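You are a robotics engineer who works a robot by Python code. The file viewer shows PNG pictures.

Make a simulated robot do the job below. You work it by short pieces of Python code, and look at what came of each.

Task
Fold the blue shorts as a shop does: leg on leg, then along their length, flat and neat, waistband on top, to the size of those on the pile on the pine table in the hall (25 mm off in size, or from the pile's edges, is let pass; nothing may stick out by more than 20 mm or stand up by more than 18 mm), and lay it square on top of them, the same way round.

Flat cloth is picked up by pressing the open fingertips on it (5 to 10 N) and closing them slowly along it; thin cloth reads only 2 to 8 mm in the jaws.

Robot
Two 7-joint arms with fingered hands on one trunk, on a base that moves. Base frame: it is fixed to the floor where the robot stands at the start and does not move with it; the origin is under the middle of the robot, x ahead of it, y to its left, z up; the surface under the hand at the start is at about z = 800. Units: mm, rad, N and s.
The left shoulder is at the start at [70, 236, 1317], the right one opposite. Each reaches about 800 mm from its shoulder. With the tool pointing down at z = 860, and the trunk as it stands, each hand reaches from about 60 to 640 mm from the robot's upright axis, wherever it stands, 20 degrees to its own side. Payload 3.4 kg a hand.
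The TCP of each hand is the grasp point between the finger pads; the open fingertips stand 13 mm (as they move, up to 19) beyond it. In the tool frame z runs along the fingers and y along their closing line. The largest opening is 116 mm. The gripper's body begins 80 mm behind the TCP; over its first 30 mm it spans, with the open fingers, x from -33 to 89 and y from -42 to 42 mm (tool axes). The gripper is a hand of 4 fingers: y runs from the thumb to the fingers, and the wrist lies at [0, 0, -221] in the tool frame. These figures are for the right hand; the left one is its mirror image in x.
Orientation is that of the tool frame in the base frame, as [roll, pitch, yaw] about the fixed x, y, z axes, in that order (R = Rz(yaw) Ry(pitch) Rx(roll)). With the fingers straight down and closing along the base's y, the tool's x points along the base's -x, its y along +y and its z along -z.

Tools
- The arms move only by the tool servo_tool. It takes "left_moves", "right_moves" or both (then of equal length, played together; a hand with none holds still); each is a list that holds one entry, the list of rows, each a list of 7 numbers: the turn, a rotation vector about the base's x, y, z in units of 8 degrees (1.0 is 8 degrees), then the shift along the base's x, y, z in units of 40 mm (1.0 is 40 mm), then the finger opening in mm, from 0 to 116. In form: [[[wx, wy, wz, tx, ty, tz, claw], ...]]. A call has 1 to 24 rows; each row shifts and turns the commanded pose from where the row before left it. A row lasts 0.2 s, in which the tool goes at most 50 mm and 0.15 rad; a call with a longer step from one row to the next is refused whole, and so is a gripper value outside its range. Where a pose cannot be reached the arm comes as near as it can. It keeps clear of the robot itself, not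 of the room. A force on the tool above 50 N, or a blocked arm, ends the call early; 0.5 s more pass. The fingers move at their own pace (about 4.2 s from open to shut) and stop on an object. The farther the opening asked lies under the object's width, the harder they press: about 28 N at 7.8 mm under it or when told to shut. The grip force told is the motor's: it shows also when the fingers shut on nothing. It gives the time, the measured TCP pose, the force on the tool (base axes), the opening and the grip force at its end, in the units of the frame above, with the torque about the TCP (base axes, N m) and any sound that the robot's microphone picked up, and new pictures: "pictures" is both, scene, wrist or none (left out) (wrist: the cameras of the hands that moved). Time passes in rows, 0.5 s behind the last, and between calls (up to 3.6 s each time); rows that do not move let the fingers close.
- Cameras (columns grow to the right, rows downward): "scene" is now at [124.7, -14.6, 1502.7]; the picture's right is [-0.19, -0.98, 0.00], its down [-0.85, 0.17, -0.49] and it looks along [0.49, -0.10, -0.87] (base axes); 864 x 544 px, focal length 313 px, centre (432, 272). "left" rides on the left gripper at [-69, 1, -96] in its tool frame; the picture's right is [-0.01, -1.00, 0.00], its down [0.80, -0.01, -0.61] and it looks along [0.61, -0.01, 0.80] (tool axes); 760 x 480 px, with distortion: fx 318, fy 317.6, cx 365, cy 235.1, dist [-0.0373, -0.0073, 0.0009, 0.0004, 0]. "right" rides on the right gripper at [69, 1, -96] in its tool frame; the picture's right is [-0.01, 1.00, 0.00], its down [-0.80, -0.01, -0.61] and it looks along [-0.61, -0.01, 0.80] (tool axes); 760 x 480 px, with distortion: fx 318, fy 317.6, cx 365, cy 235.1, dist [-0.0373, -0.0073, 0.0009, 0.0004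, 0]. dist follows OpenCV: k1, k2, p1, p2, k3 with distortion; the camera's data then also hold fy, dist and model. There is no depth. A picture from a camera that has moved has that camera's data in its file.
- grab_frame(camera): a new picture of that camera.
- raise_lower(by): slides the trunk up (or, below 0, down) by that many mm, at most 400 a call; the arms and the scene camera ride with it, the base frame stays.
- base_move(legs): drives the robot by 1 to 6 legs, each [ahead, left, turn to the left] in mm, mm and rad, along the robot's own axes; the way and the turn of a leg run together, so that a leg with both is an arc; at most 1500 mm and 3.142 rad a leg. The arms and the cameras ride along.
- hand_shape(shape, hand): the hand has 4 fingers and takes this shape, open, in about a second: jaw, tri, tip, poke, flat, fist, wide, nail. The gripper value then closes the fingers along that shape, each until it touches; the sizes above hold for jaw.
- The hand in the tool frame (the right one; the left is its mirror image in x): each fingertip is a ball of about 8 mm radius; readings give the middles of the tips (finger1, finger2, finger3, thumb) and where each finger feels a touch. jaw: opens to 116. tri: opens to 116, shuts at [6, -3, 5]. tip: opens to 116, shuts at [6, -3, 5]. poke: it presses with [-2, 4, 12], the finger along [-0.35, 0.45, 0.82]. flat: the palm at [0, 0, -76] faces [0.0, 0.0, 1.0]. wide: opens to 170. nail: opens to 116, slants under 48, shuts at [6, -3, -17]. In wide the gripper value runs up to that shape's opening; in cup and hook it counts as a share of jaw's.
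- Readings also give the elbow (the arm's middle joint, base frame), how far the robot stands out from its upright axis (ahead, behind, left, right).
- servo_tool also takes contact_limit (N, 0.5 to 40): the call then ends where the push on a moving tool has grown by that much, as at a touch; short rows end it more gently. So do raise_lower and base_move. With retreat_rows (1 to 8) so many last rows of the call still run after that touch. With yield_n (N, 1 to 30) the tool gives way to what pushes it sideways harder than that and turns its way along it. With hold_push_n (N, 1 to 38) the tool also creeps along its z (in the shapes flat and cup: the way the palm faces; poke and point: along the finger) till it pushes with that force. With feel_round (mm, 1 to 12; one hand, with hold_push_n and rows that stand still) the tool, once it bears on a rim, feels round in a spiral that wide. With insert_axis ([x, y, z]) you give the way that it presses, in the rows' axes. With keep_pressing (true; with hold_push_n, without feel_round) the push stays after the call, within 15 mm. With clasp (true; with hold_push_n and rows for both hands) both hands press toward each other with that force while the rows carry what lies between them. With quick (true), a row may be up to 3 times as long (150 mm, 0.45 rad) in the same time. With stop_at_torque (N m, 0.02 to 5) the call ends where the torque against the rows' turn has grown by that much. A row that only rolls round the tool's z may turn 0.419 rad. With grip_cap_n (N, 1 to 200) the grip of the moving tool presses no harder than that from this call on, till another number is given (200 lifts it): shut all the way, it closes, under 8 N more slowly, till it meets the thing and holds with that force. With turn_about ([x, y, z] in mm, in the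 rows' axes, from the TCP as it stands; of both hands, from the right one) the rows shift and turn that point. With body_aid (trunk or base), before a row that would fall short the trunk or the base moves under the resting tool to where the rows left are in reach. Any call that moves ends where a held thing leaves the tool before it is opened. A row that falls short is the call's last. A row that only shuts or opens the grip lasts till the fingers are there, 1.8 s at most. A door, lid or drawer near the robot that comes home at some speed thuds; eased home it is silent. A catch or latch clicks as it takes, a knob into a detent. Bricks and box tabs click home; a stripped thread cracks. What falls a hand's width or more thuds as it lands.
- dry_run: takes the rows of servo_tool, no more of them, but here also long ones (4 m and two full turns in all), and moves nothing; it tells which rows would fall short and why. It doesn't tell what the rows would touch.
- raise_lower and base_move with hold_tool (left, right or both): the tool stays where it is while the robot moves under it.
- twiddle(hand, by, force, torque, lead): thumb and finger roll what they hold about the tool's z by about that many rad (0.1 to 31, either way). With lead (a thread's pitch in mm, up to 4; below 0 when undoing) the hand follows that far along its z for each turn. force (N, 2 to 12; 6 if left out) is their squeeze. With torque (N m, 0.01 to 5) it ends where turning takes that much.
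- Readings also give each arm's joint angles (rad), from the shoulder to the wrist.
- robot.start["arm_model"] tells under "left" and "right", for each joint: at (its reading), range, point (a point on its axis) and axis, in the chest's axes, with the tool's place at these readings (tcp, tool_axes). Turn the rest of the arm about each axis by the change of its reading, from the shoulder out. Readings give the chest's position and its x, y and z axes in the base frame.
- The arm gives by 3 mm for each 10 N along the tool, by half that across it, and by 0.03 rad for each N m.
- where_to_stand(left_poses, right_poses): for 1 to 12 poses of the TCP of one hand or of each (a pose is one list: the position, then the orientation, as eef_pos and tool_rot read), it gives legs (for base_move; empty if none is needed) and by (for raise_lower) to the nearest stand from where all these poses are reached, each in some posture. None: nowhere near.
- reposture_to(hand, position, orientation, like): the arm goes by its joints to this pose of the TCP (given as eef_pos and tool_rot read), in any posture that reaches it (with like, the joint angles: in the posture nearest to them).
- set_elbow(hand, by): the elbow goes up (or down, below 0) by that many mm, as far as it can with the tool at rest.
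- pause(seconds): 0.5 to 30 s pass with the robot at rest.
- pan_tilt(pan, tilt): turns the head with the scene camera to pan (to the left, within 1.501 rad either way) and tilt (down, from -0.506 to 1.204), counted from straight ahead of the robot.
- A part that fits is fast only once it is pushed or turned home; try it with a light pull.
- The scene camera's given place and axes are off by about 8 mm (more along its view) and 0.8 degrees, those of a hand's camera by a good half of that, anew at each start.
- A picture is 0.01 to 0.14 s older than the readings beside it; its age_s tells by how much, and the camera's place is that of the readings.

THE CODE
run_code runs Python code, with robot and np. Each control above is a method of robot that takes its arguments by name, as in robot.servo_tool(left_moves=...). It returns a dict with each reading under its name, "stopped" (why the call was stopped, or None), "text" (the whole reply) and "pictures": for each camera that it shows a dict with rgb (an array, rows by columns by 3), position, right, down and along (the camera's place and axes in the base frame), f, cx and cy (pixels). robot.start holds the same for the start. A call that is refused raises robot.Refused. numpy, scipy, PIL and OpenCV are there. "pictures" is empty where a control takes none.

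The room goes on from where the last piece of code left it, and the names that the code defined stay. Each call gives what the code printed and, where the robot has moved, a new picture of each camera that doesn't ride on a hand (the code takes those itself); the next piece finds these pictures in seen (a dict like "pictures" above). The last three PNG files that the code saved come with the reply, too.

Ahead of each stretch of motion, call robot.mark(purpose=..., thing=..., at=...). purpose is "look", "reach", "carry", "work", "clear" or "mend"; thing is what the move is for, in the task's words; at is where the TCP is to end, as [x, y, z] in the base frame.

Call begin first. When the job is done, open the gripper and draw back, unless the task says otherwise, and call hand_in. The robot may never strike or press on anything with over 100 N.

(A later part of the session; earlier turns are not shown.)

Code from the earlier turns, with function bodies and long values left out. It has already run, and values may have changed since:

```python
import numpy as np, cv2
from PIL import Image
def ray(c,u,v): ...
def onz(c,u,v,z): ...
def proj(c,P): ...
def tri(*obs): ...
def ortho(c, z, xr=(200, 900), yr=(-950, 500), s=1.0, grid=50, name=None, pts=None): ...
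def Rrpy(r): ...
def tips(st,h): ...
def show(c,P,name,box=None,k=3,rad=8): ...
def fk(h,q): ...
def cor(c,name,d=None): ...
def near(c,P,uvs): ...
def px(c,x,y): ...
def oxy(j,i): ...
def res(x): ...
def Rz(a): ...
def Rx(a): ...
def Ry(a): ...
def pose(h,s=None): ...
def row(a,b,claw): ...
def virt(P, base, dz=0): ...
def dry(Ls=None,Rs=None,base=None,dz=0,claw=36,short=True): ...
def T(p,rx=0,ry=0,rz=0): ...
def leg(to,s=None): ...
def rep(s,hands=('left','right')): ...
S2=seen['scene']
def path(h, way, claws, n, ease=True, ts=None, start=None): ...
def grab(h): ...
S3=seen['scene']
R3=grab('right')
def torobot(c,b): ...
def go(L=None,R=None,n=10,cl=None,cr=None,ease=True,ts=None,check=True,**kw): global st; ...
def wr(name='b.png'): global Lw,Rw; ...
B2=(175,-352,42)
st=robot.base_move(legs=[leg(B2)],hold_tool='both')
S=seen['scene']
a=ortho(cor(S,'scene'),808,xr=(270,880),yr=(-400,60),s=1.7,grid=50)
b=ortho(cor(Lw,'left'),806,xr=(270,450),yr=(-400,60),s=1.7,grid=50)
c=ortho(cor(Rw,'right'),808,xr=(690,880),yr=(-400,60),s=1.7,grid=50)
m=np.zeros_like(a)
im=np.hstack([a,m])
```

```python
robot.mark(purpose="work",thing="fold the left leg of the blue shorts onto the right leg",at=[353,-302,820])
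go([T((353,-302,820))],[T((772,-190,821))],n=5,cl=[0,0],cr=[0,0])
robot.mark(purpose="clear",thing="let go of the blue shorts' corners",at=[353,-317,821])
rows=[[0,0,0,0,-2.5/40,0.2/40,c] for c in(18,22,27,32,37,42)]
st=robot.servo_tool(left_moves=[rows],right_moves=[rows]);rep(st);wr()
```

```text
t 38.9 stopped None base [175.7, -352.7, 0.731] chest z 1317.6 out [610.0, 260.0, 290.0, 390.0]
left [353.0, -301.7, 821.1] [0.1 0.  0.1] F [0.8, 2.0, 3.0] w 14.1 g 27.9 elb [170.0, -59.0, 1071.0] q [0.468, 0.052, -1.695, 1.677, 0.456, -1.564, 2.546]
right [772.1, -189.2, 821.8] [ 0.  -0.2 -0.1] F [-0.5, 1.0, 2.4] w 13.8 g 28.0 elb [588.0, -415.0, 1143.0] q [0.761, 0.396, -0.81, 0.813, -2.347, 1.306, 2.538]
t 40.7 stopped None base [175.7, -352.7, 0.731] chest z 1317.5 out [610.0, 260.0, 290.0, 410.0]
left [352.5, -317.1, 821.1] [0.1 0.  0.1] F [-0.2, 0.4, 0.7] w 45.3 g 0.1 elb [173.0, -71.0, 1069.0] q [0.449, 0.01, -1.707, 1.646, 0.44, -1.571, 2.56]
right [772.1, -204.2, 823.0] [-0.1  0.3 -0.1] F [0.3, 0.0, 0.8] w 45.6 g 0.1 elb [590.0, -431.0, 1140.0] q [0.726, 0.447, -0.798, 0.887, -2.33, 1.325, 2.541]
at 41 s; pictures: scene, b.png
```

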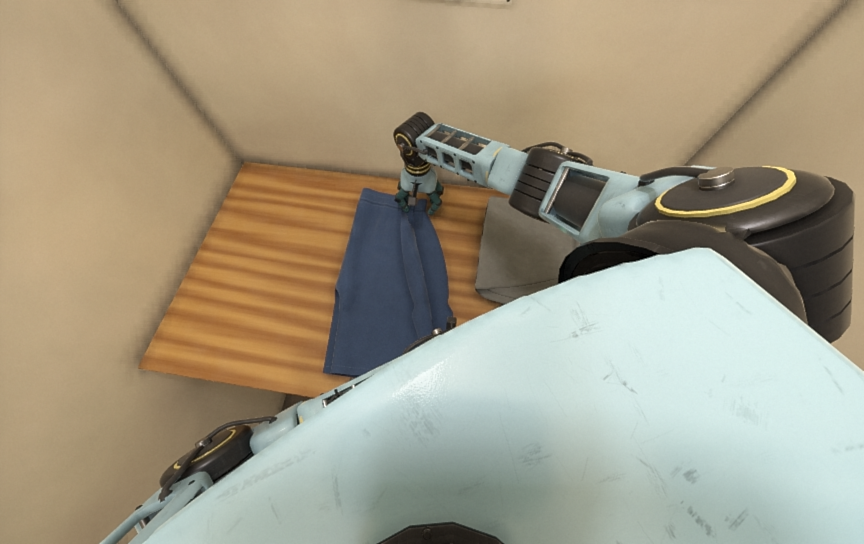

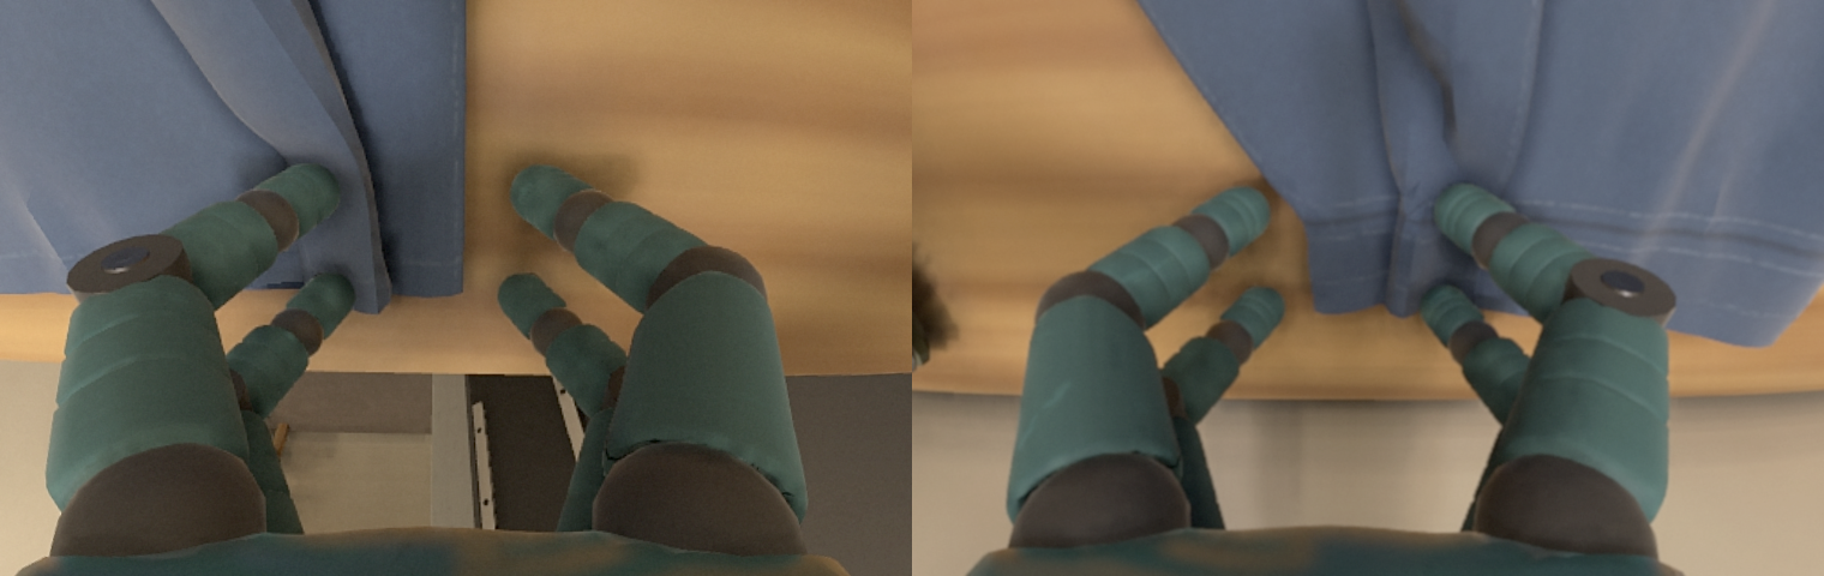

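```python
robot.mark(purpose="work",thing="smooth the side edge of the blue shorts",at=[352,-375,824])
go([T((352.5,-345,820)),T((352.5,-366,820)),T((352.5,-378,828))],[T((772,-232,821.5)),T((772,-253,821.5)),T((772,-265,829))],n=10,cl=[45]*4,cr=[45]*4,ease=False);wr()
```

```text
NOT RUN: left hand would fall short: row 7, 8 (row 7: the arm would meet the robot's body; short by 6.0 mm and 0.0 rad; no clear posture reaches the last pose from here; it does with the base -100.0 mm ahead and 0.0 to the left; it does with the tool turned by [-0.262, 0.0, 0.0] rad about the base axes; with body_aid the robot looks for a place from which the rows are in reach)
left fingertips at the last pose, as now bent (base frame): [[371.0, -346.0, 823.0], [333.0, -346.0, 824.0], [333.0, -407.0, 823.0], [370.0, -407.0, 823.0]]
right fingertips at the last pose, as now bent (base frame): [[753.0, -232.0, 825.0], [791.0, -233.0, 825.0], [791.0, -295.0, 824.0], [754.0, -295.0, 823.0]]
at 41 s; pictures: scene, b.png
```

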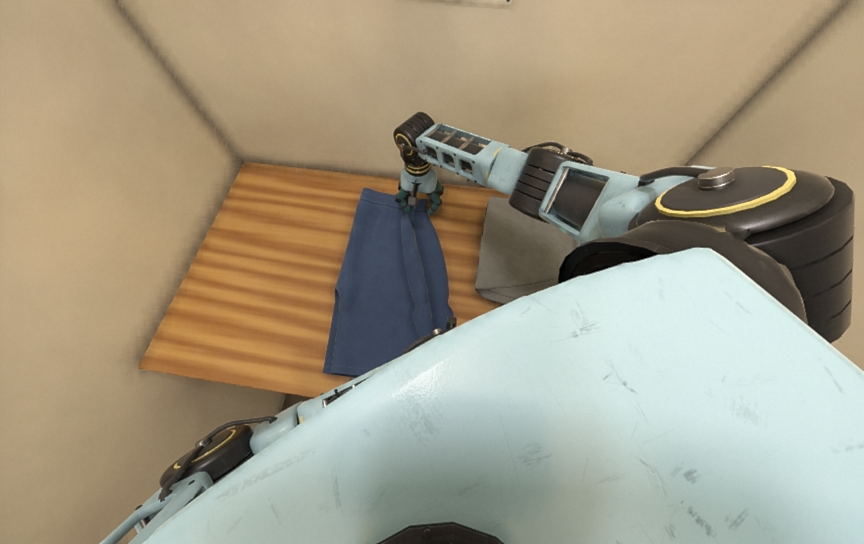

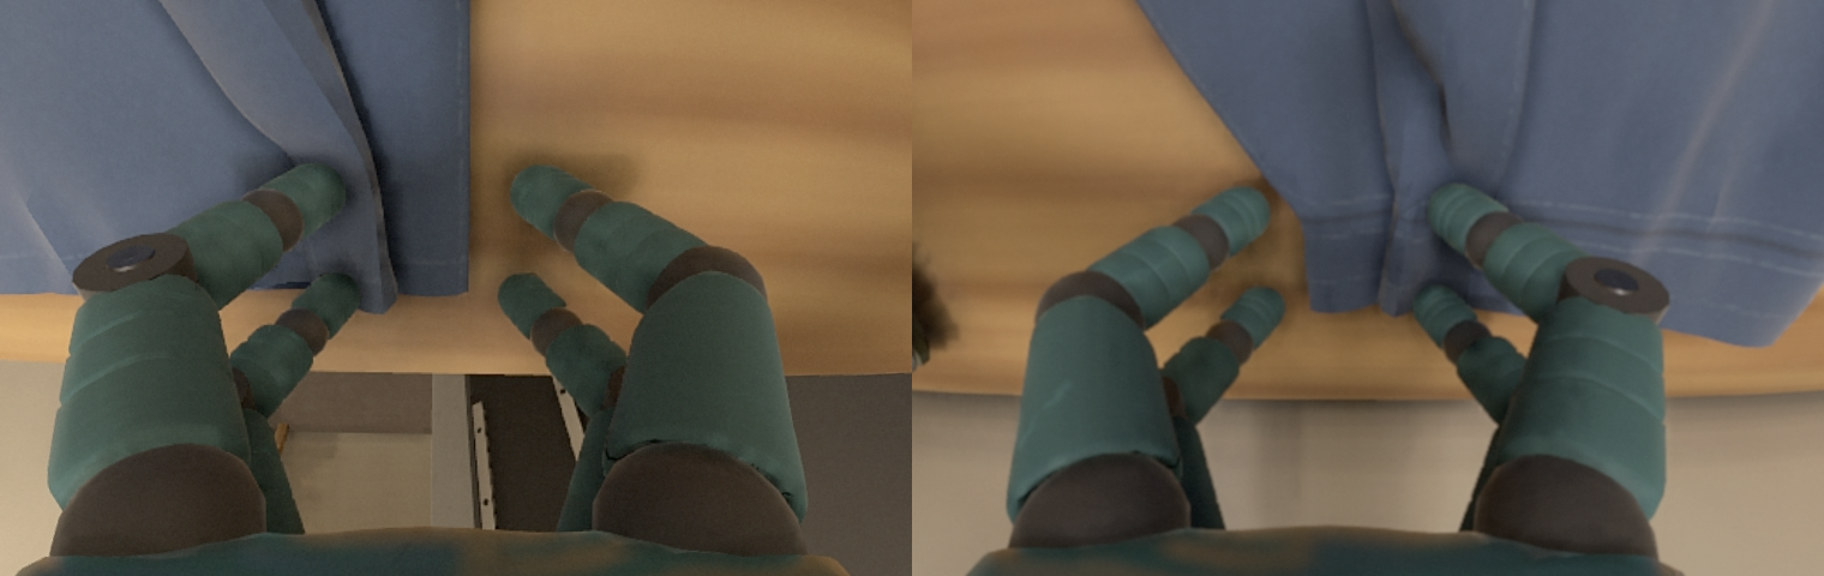

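```python
robot.mark(purpose="work",thing="smooth the side edge of the blue shorts",at=[353,-372,836])
go([T((353,-340,824.8),-6),T((353,-360,827.5),-12),T((353,-372,837),-15)],[T((772,-228,823)),T((772,-248,822.5)),T((772,-260,831))],n=10,cl=[45]*4,cr=[45]*4,ease=False,ts=[0,.4,.75,1]);wr()
```

```text
t 43.5 stopped None base [175.7, -352.7, 0.731] chest z 1317.5 out [570.0, 260.0, 290.0, 460.0]
left [353.2, -371.7, 837.3] [-15.1   0.1   0. ] F [-1.0, -0.7, -0.5] w 45.3 g 0.0 elb [159.0, -78.0, 1063.0] q [0.382, 0.03, -1.632, 1.681, 0.539, -1.412, 2.487]
right [772.5, -260.9, 830.2] [ 0.1 -0.1 -0.1] F [0.6, 0.5, -0.2] w 44.1 g 0.1 elb [593.0, -495.0, 1137.1] q [0.583, 0.648, -0.754, 1.155, -2.279, 1.349, 2.573]
at 44 s; pictures: scene, b.png
```

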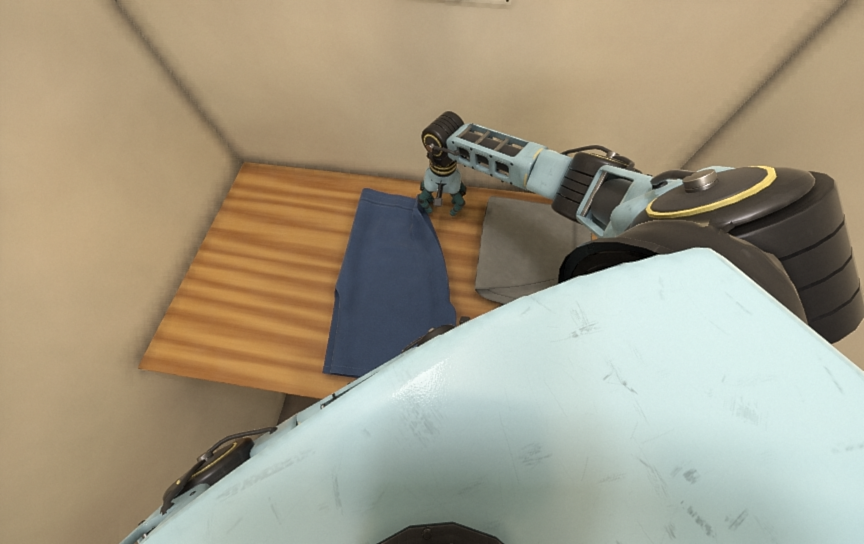

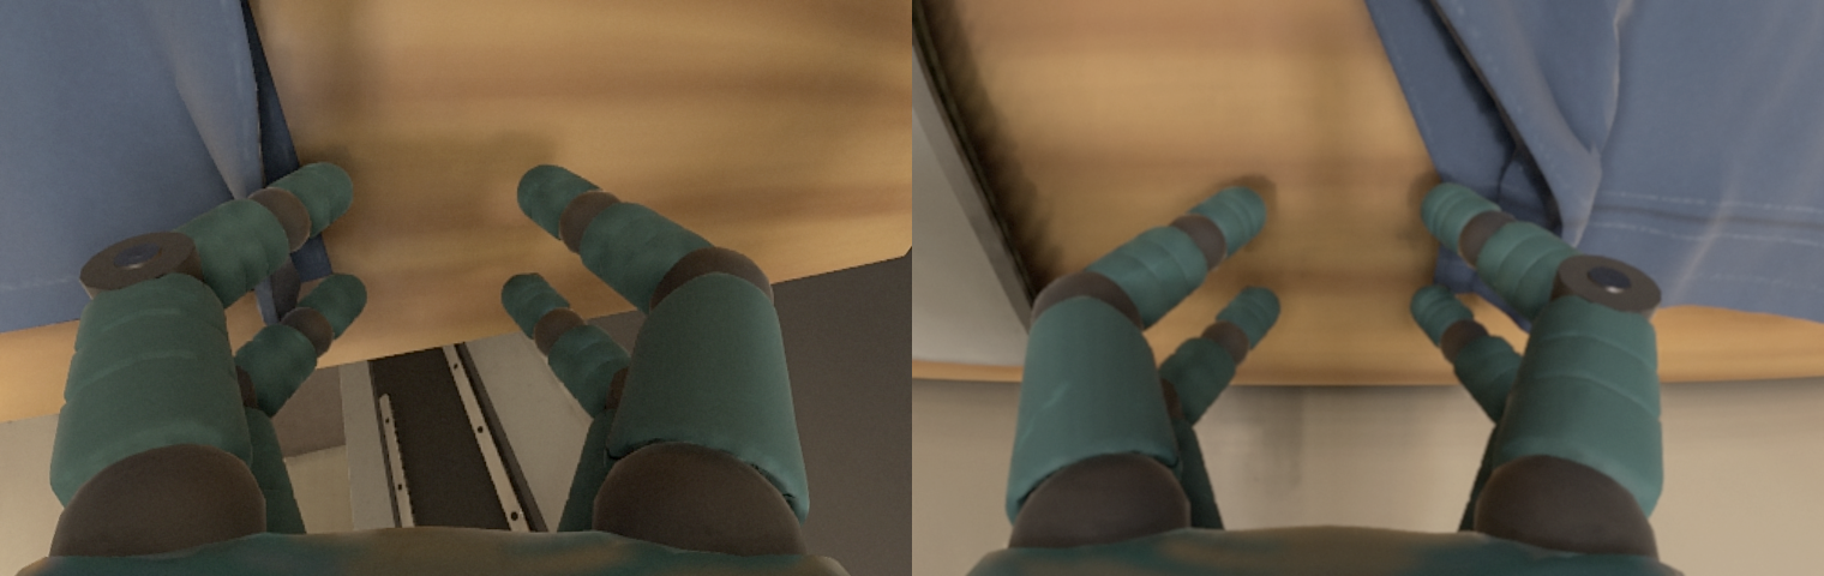

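```python
def gam(im,g=0.6): return np.clip((im/255.)**g*255,0,255).astype(np.uint8)
Lw=grab('left');Rw=grab('right');S=grab('scene')
a=cv2.resize(gam(Lw['rgb'])[0:320,80:360],None,fx=3,fy=3,interpolation=cv2.INTER_CUBIC);b=cv2.resize(gam(Rw['rgb'])[0:320,360:660],None,fx=3,fy=3,interpolation=cv2.INTER_CUBIC)
Image.fromarray(np.hstack([a,b])).save('b.png')
Image.fromarray(gam(ortho(cor(S,'scene'),808,xr=(270,880),yr=(-400,60),s=1.7,grid=50),0.7)).save('a.png')
```

```text
at 44 s; pictures: b.png, a.png
```

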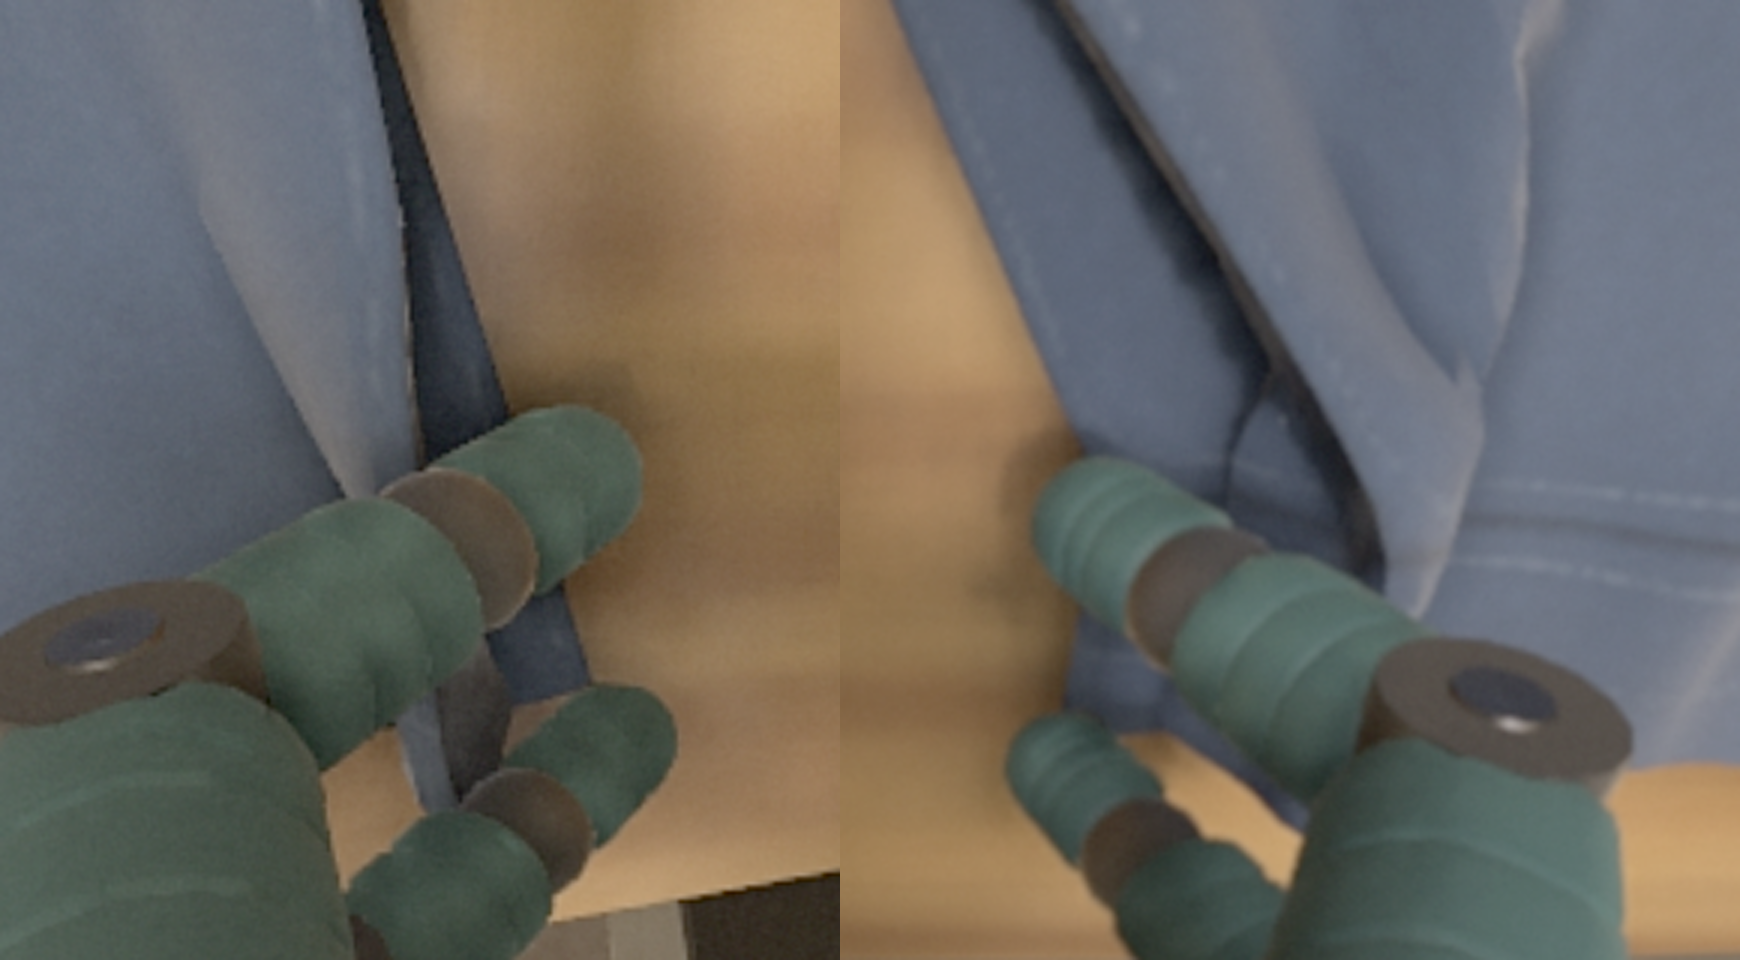

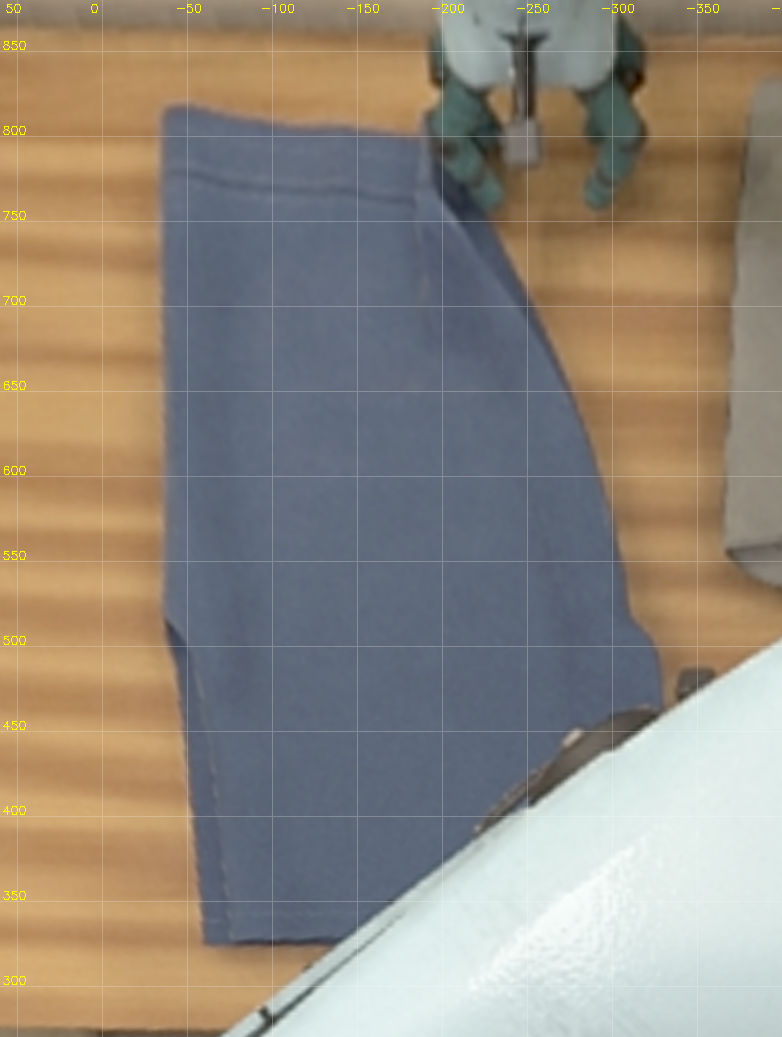

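```python
a=ortho(cor(S3,'scene'),827,xr=(480,860),yr=(-690,-330),s=2.4,grid=20);b=ortho(cor(S2,'scene'),815,xr=(480,860),yr=(-690,-330),s=2.4,grid=20)
Image.fromarray(gam(np.hstack([a,b]),0.8)).save('a.png')
Image.fromarray(gam(cv2.resize(R3['rgb'][0:400,0:360],None,fx=2.5,fy=2.5,interpolation=cv2.INTER_CUBIC),0.5)).save('b.png')
Image.fromarray(gam(cv2.resize(Rw['rgb'][0:400,0:260],None,fx=2.5,fy=2.5,interpolation=cv2.INTER_CUBIC),0.5)).save('c.png')
```

```text
at 44 s; pictures: a.png, b.png, c.png
```

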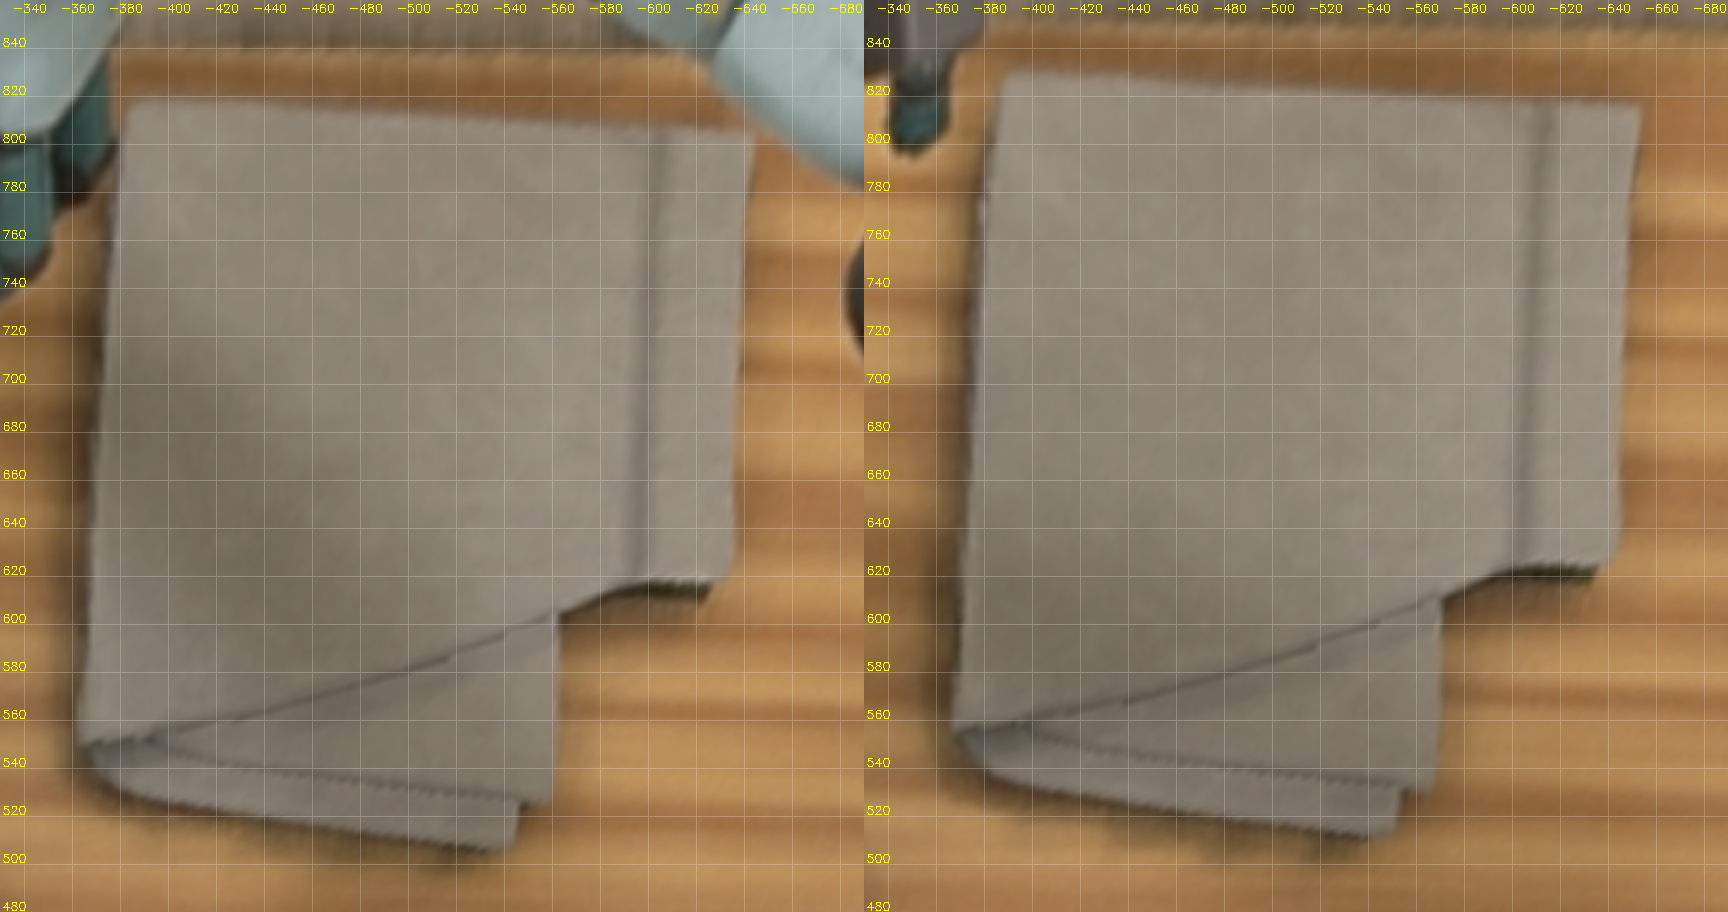

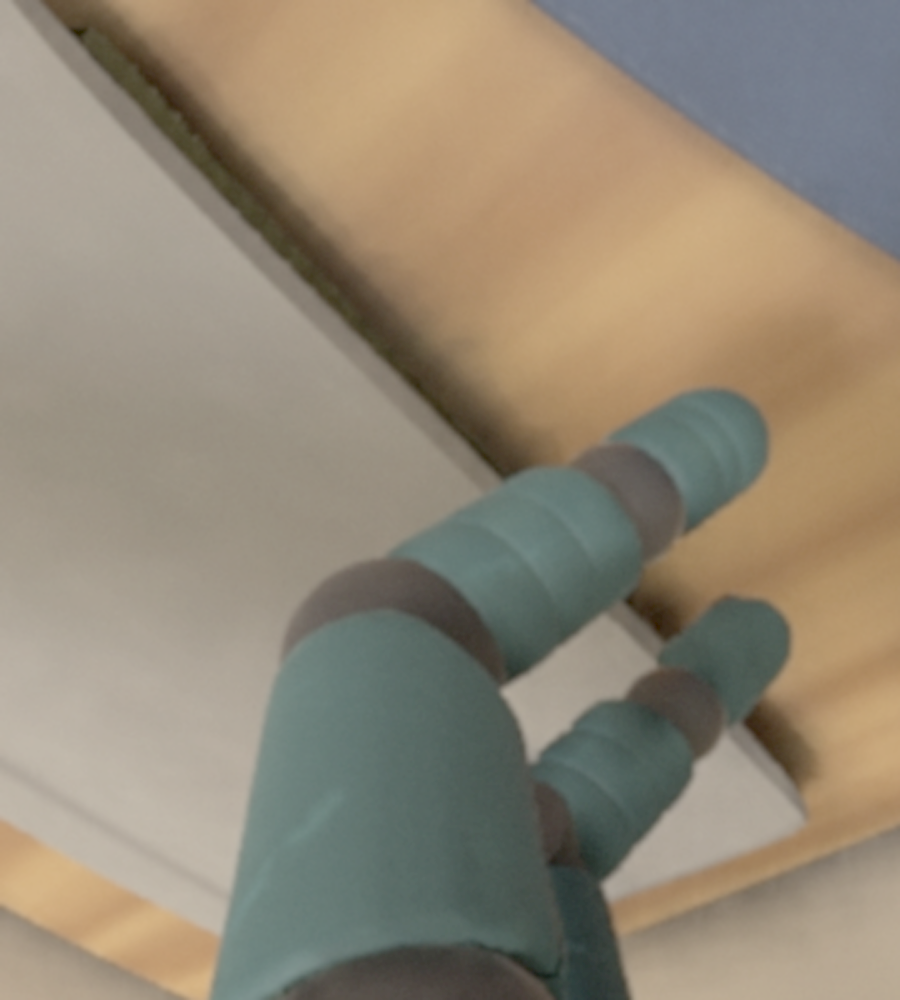

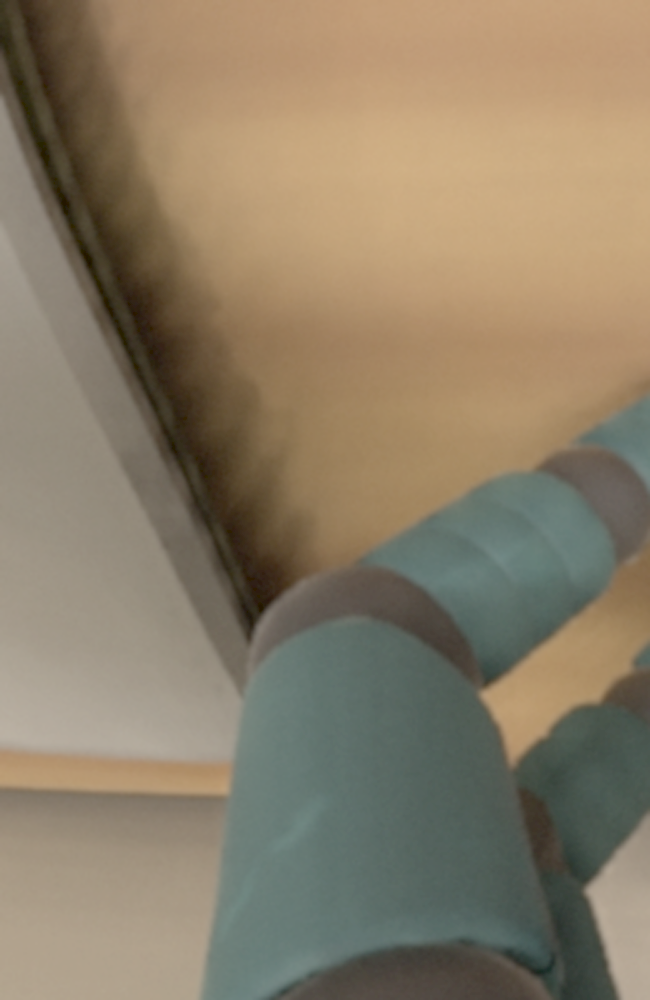

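```python
print(dry(Ls=[T((362,-373,880),-15),T((430,-300,935),-5,0,-20),T((538,-68,880),0,0,-90),T((538,-68,818),0,0,-90),T((538,-68,1130),0,0,-90)],Rs=[T((770,-266,870)),T((700,-280,915),0,0,20),T((538,-282,880),0,0,90),T((538,-282,818),0,0,90),T((538,-282,1130),0,0,90)]))
robot.mark(purpose="clear",thing="the corners of the blue shorts",at=[405,-320,925])
go([T((364,-373,880),-15),T((405,-320,925),-7,0,-12)],[T((770,-267,870)),T((722,-278,905),0,0,15)],n=8,cl=[45,45,50],cr=[45,45,50]);wr()
```

```text
every row is in reach
t 45.6 stopped None base [175.7, -352.7, 0.731] chest z 1317.2 out [510.0, 260.0, 290.0, 510.0]
left [405.0, -320.6, 925.2] [ -7.3  -0.1 -12.2] F [-1.0, -0.4, -0.2] w 49.5 g 0.1 elb [216.0, -57.0, 1095.0] q [0.609, -0.052, -1.529, 1.784, 0.698, -1.707, 2.33]
right [721.8, -277.6, 905.3] [ 0.3  0.2 15. ] F [0.0, 0.6, 0.3] w 48.9 g 0.0 elb [599.0, -557.0, 1160.0] q [0.483, 0.88, -0.721, 1.656, -2.176, 1.515, 2.548]
at 46 s; pictures: scene, b.png
```

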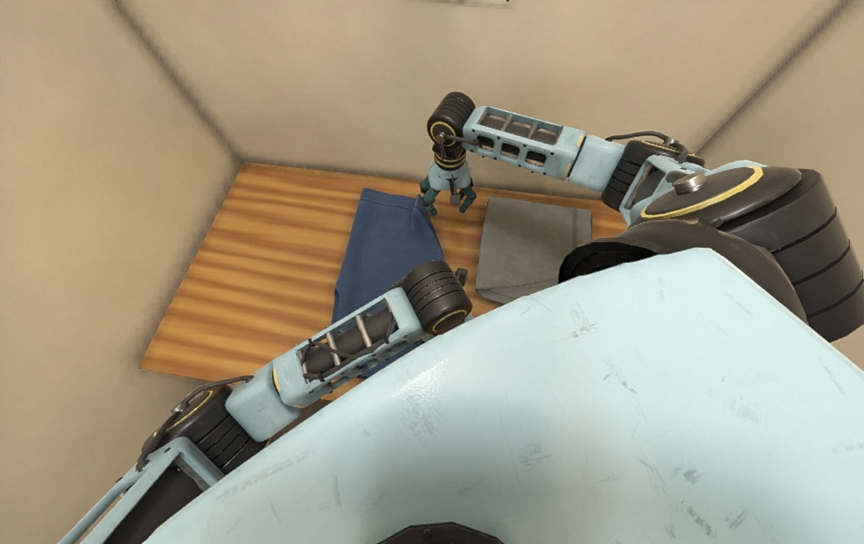

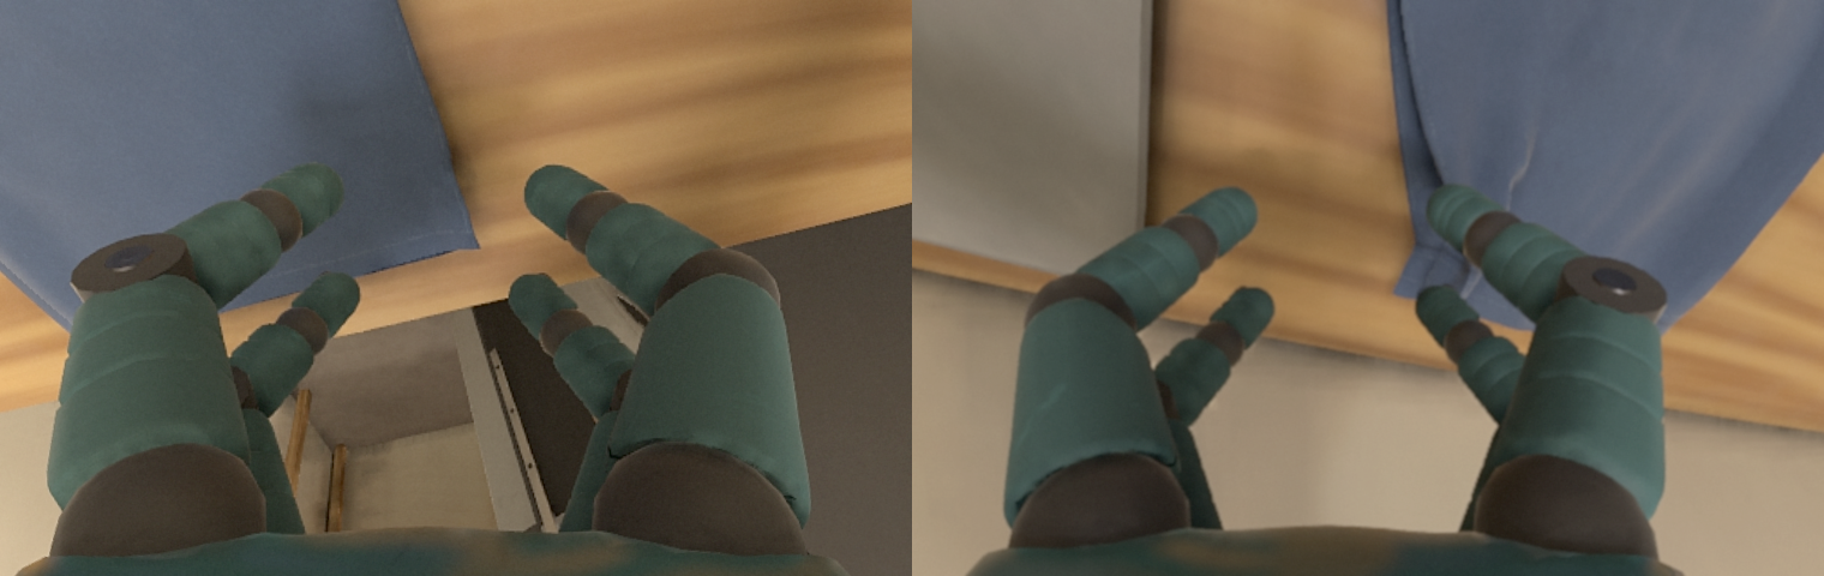

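```python
S=seen['scene']
a=cv2.resize(gam(Rw['rgb'])[60:300,370:640],None,fx=4,fy=4,interpolation=cv2.INTER_CUBIC);b=cv2.resize(gam(S['rgb'])[175:255,385:455],None,fx=12,fy=12,interpolation=cv2.INTER_CUBIC)
Image.fromarray(np.hstack([a,b])).save('b.png')
a=ortho(cor(Lw,'left'),806,xr=(280,500),yr=(-400,-100),s=3,grid=20);b=ortho(cor(Rw,'right'),806,xr=(640,860),yr=(-300,0),s=3,grid=20)
Image.fromarray(gam(np.hstack([a,b]),0.7)).save('a.png')
```

```text
at 46 s; pictures: b.png, a.png
```

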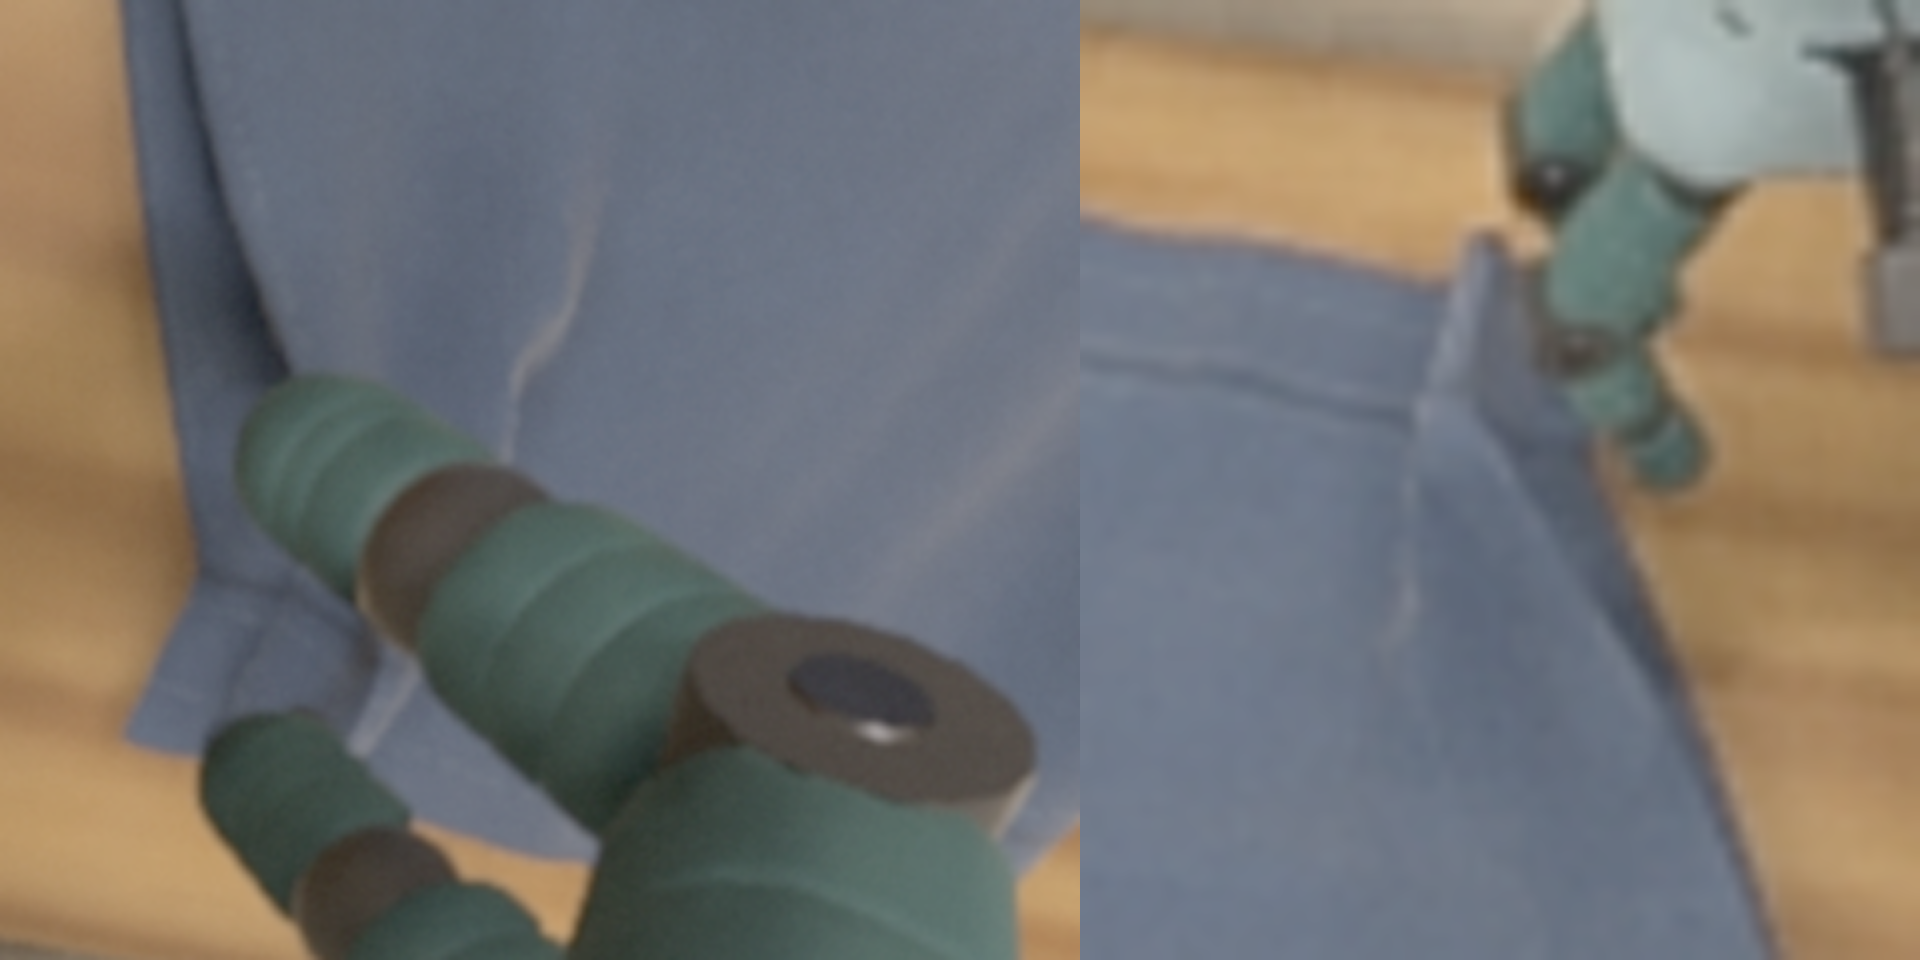

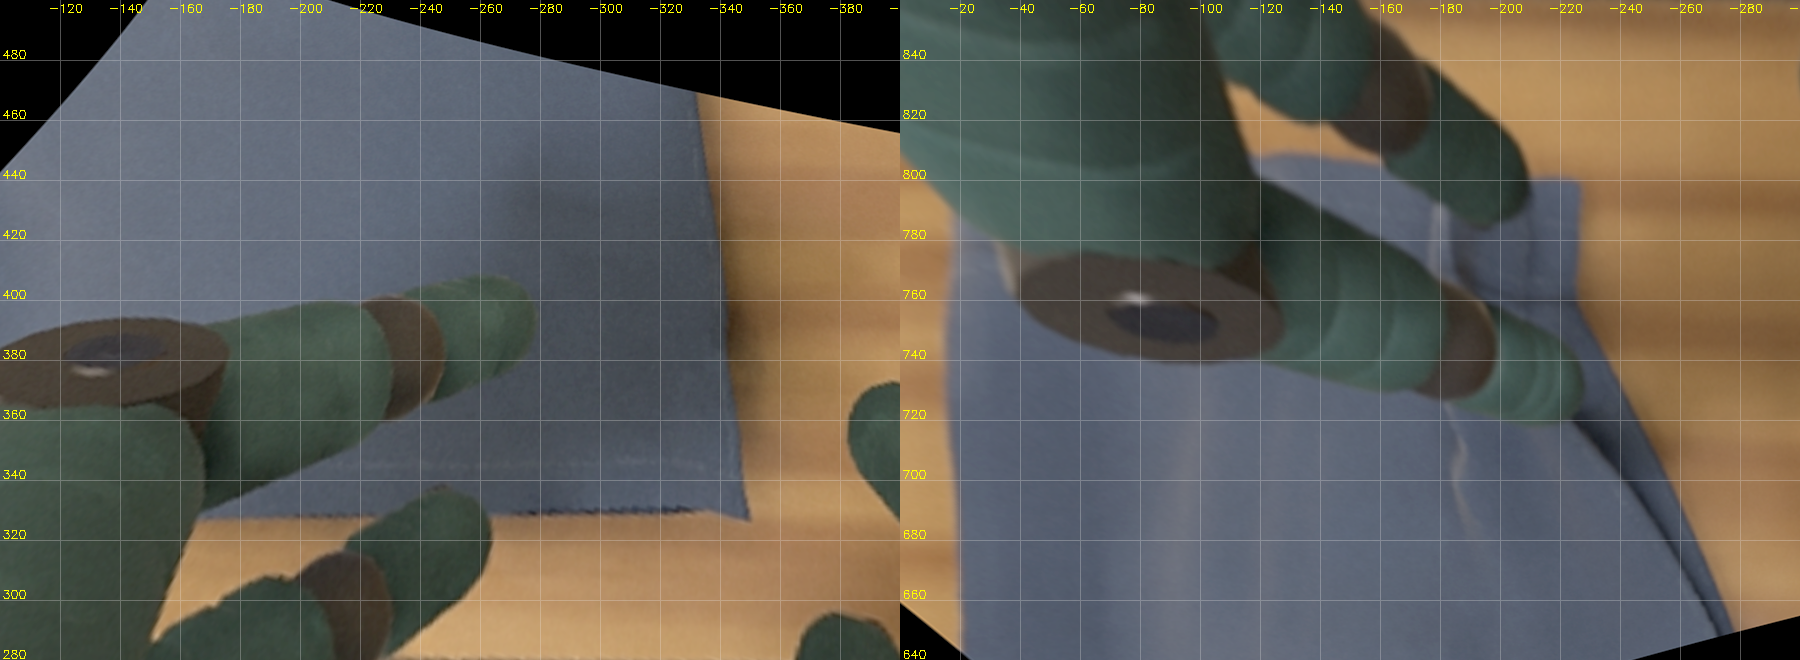

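```python
robot.mark(purpose="reach",thing="the fold line across the blue shorts",at=[538,-76,819])
ok=go([T((480,-160,915),-2,0,-58),T((538,-76,862),0,0,-88),T((538,-76,830),0,0,-90)],[T((650,-300,900),0,0,50),T((542,-273,862),0,0,88),T((538,-271,830),0,0,90)],n=16,cl=[50]*4,cr=[50]*4,ts=[0,.45,.86,1]);wr()
S=grab('scene')
```

```text
t 49.2 stopped None base [175.7, -352.7, 0.731] chest z 1316.8 out [520.0, 260.0, 290.0, 500.0]
left [537.9, -76.2, 829.4] [ -0.1  -0.  -89.9] F [-0.4, -0.8, 0.3] w 49.5 g 0.1 elb [258.0, -7.0, 1158.0] q [0.944, -0.019, -1.536, 0.969, 1.012, -1.264, 0.333]
right [537.8, -271.2, 830.4] [ 0.2 -0.  89.8] F [0.5, 0.3, 0.4] w 48.9 g 0.2 elb [571.0, -565.0, 1132.0] q [0.349, 0.84, -1.103, 1.97, -2.461, 1.379, 1.761]
at 49 s; pictures: scene, b.png
```

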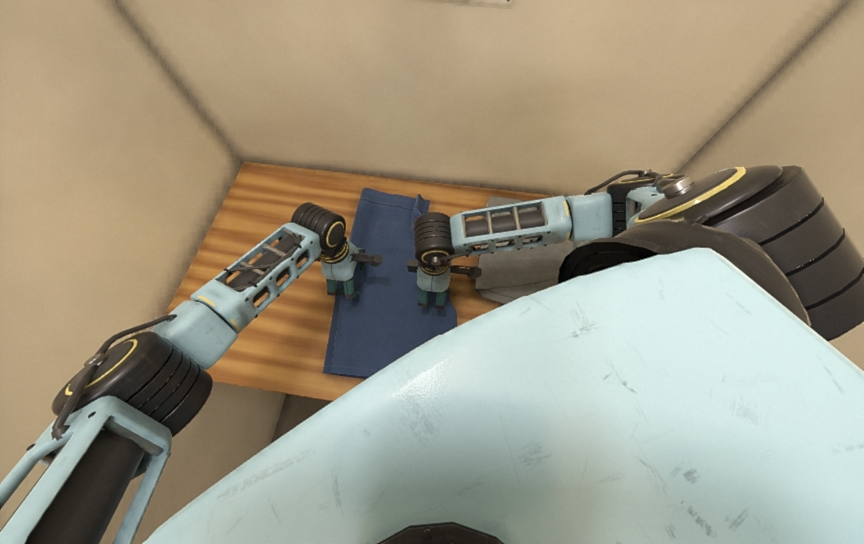

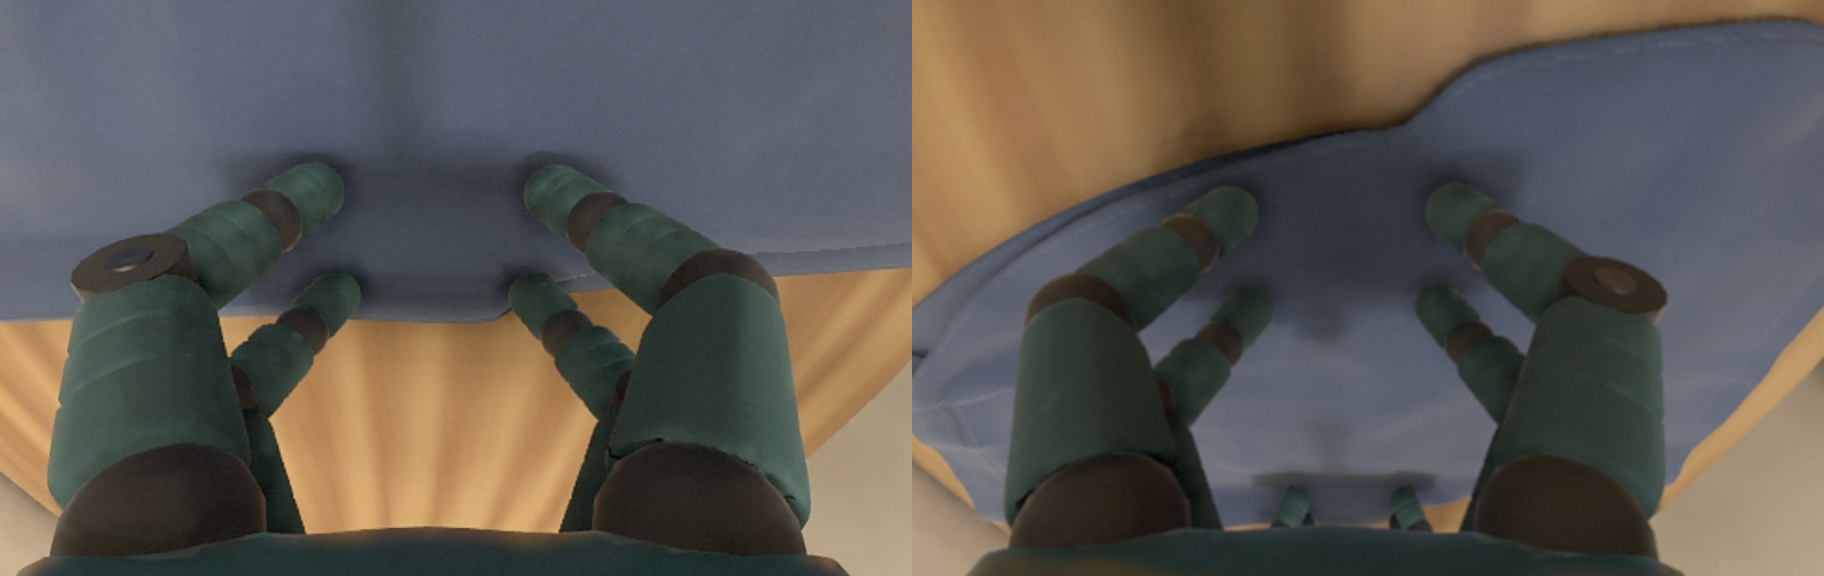

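```python
robot.mark(purpose="work",thing="pinch the blue shorts along the line of the second fold",at=[538,-77,817])
rl=[[0,0,0,0,-1/40,-4/40,50],[0,0,0,0,0,-2/40,50]]+[[0,0,0,0,0,0,50]]*5+[[0,0,0,0,0,0,c] for c in(46,42,38,34,30,26,22,18,14,10,6,2,0,0,0)]
rr=[[0,0,0,0,0,-5/40,50],[0,0,0,0,0,-2/40,50]]+rl[2:]
st=robot.servo_tool(left_moves=[rl],right_moves=[rr],hold_push_n=8.5);rep(st);print(st['left_fingertips'],st['right_fingertips']);wr()
```

```text
t 56.9 stopped None base [175.7, -352.7, 0.731] chest z 1316.9 out [510.0, 260.0, 290.0, 490.0]
left [538.1, -77.1, 815.6] [ -0.1  -0.1 -89.9] F [-1.4, 0.0, 9.1] w 15.3 g 27.8 elb [261.0, -17.0, 1153.0] q [0.92, -0.056, -1.536, 0.887, 1.002, -1.227, 0.3]
right [537.8, -271.2, 815.2] [ 0.3 -0.2 89.7] F [0.9, 0.2, 8.1] w 14.7 g 28.3 elb [568.0, -562.0, 1127.0] q [0.339, 0.817, -1.112, 1.916, -2.48, 1.34, 1.747]
[[-18.2, 8.5, 1.6], [18.5, 9.0, 2.8], [19.0, -10.5, 2.4], [-18.5, -11.7, 1.7]] [[18.2, 7.9, 0.7], [-19.5, 8.9, 1.9], [-19.4, -10.1, 1.8], [18.2, -11.6, 2.6]]
at 57 s; pictures: scene, b.png
```

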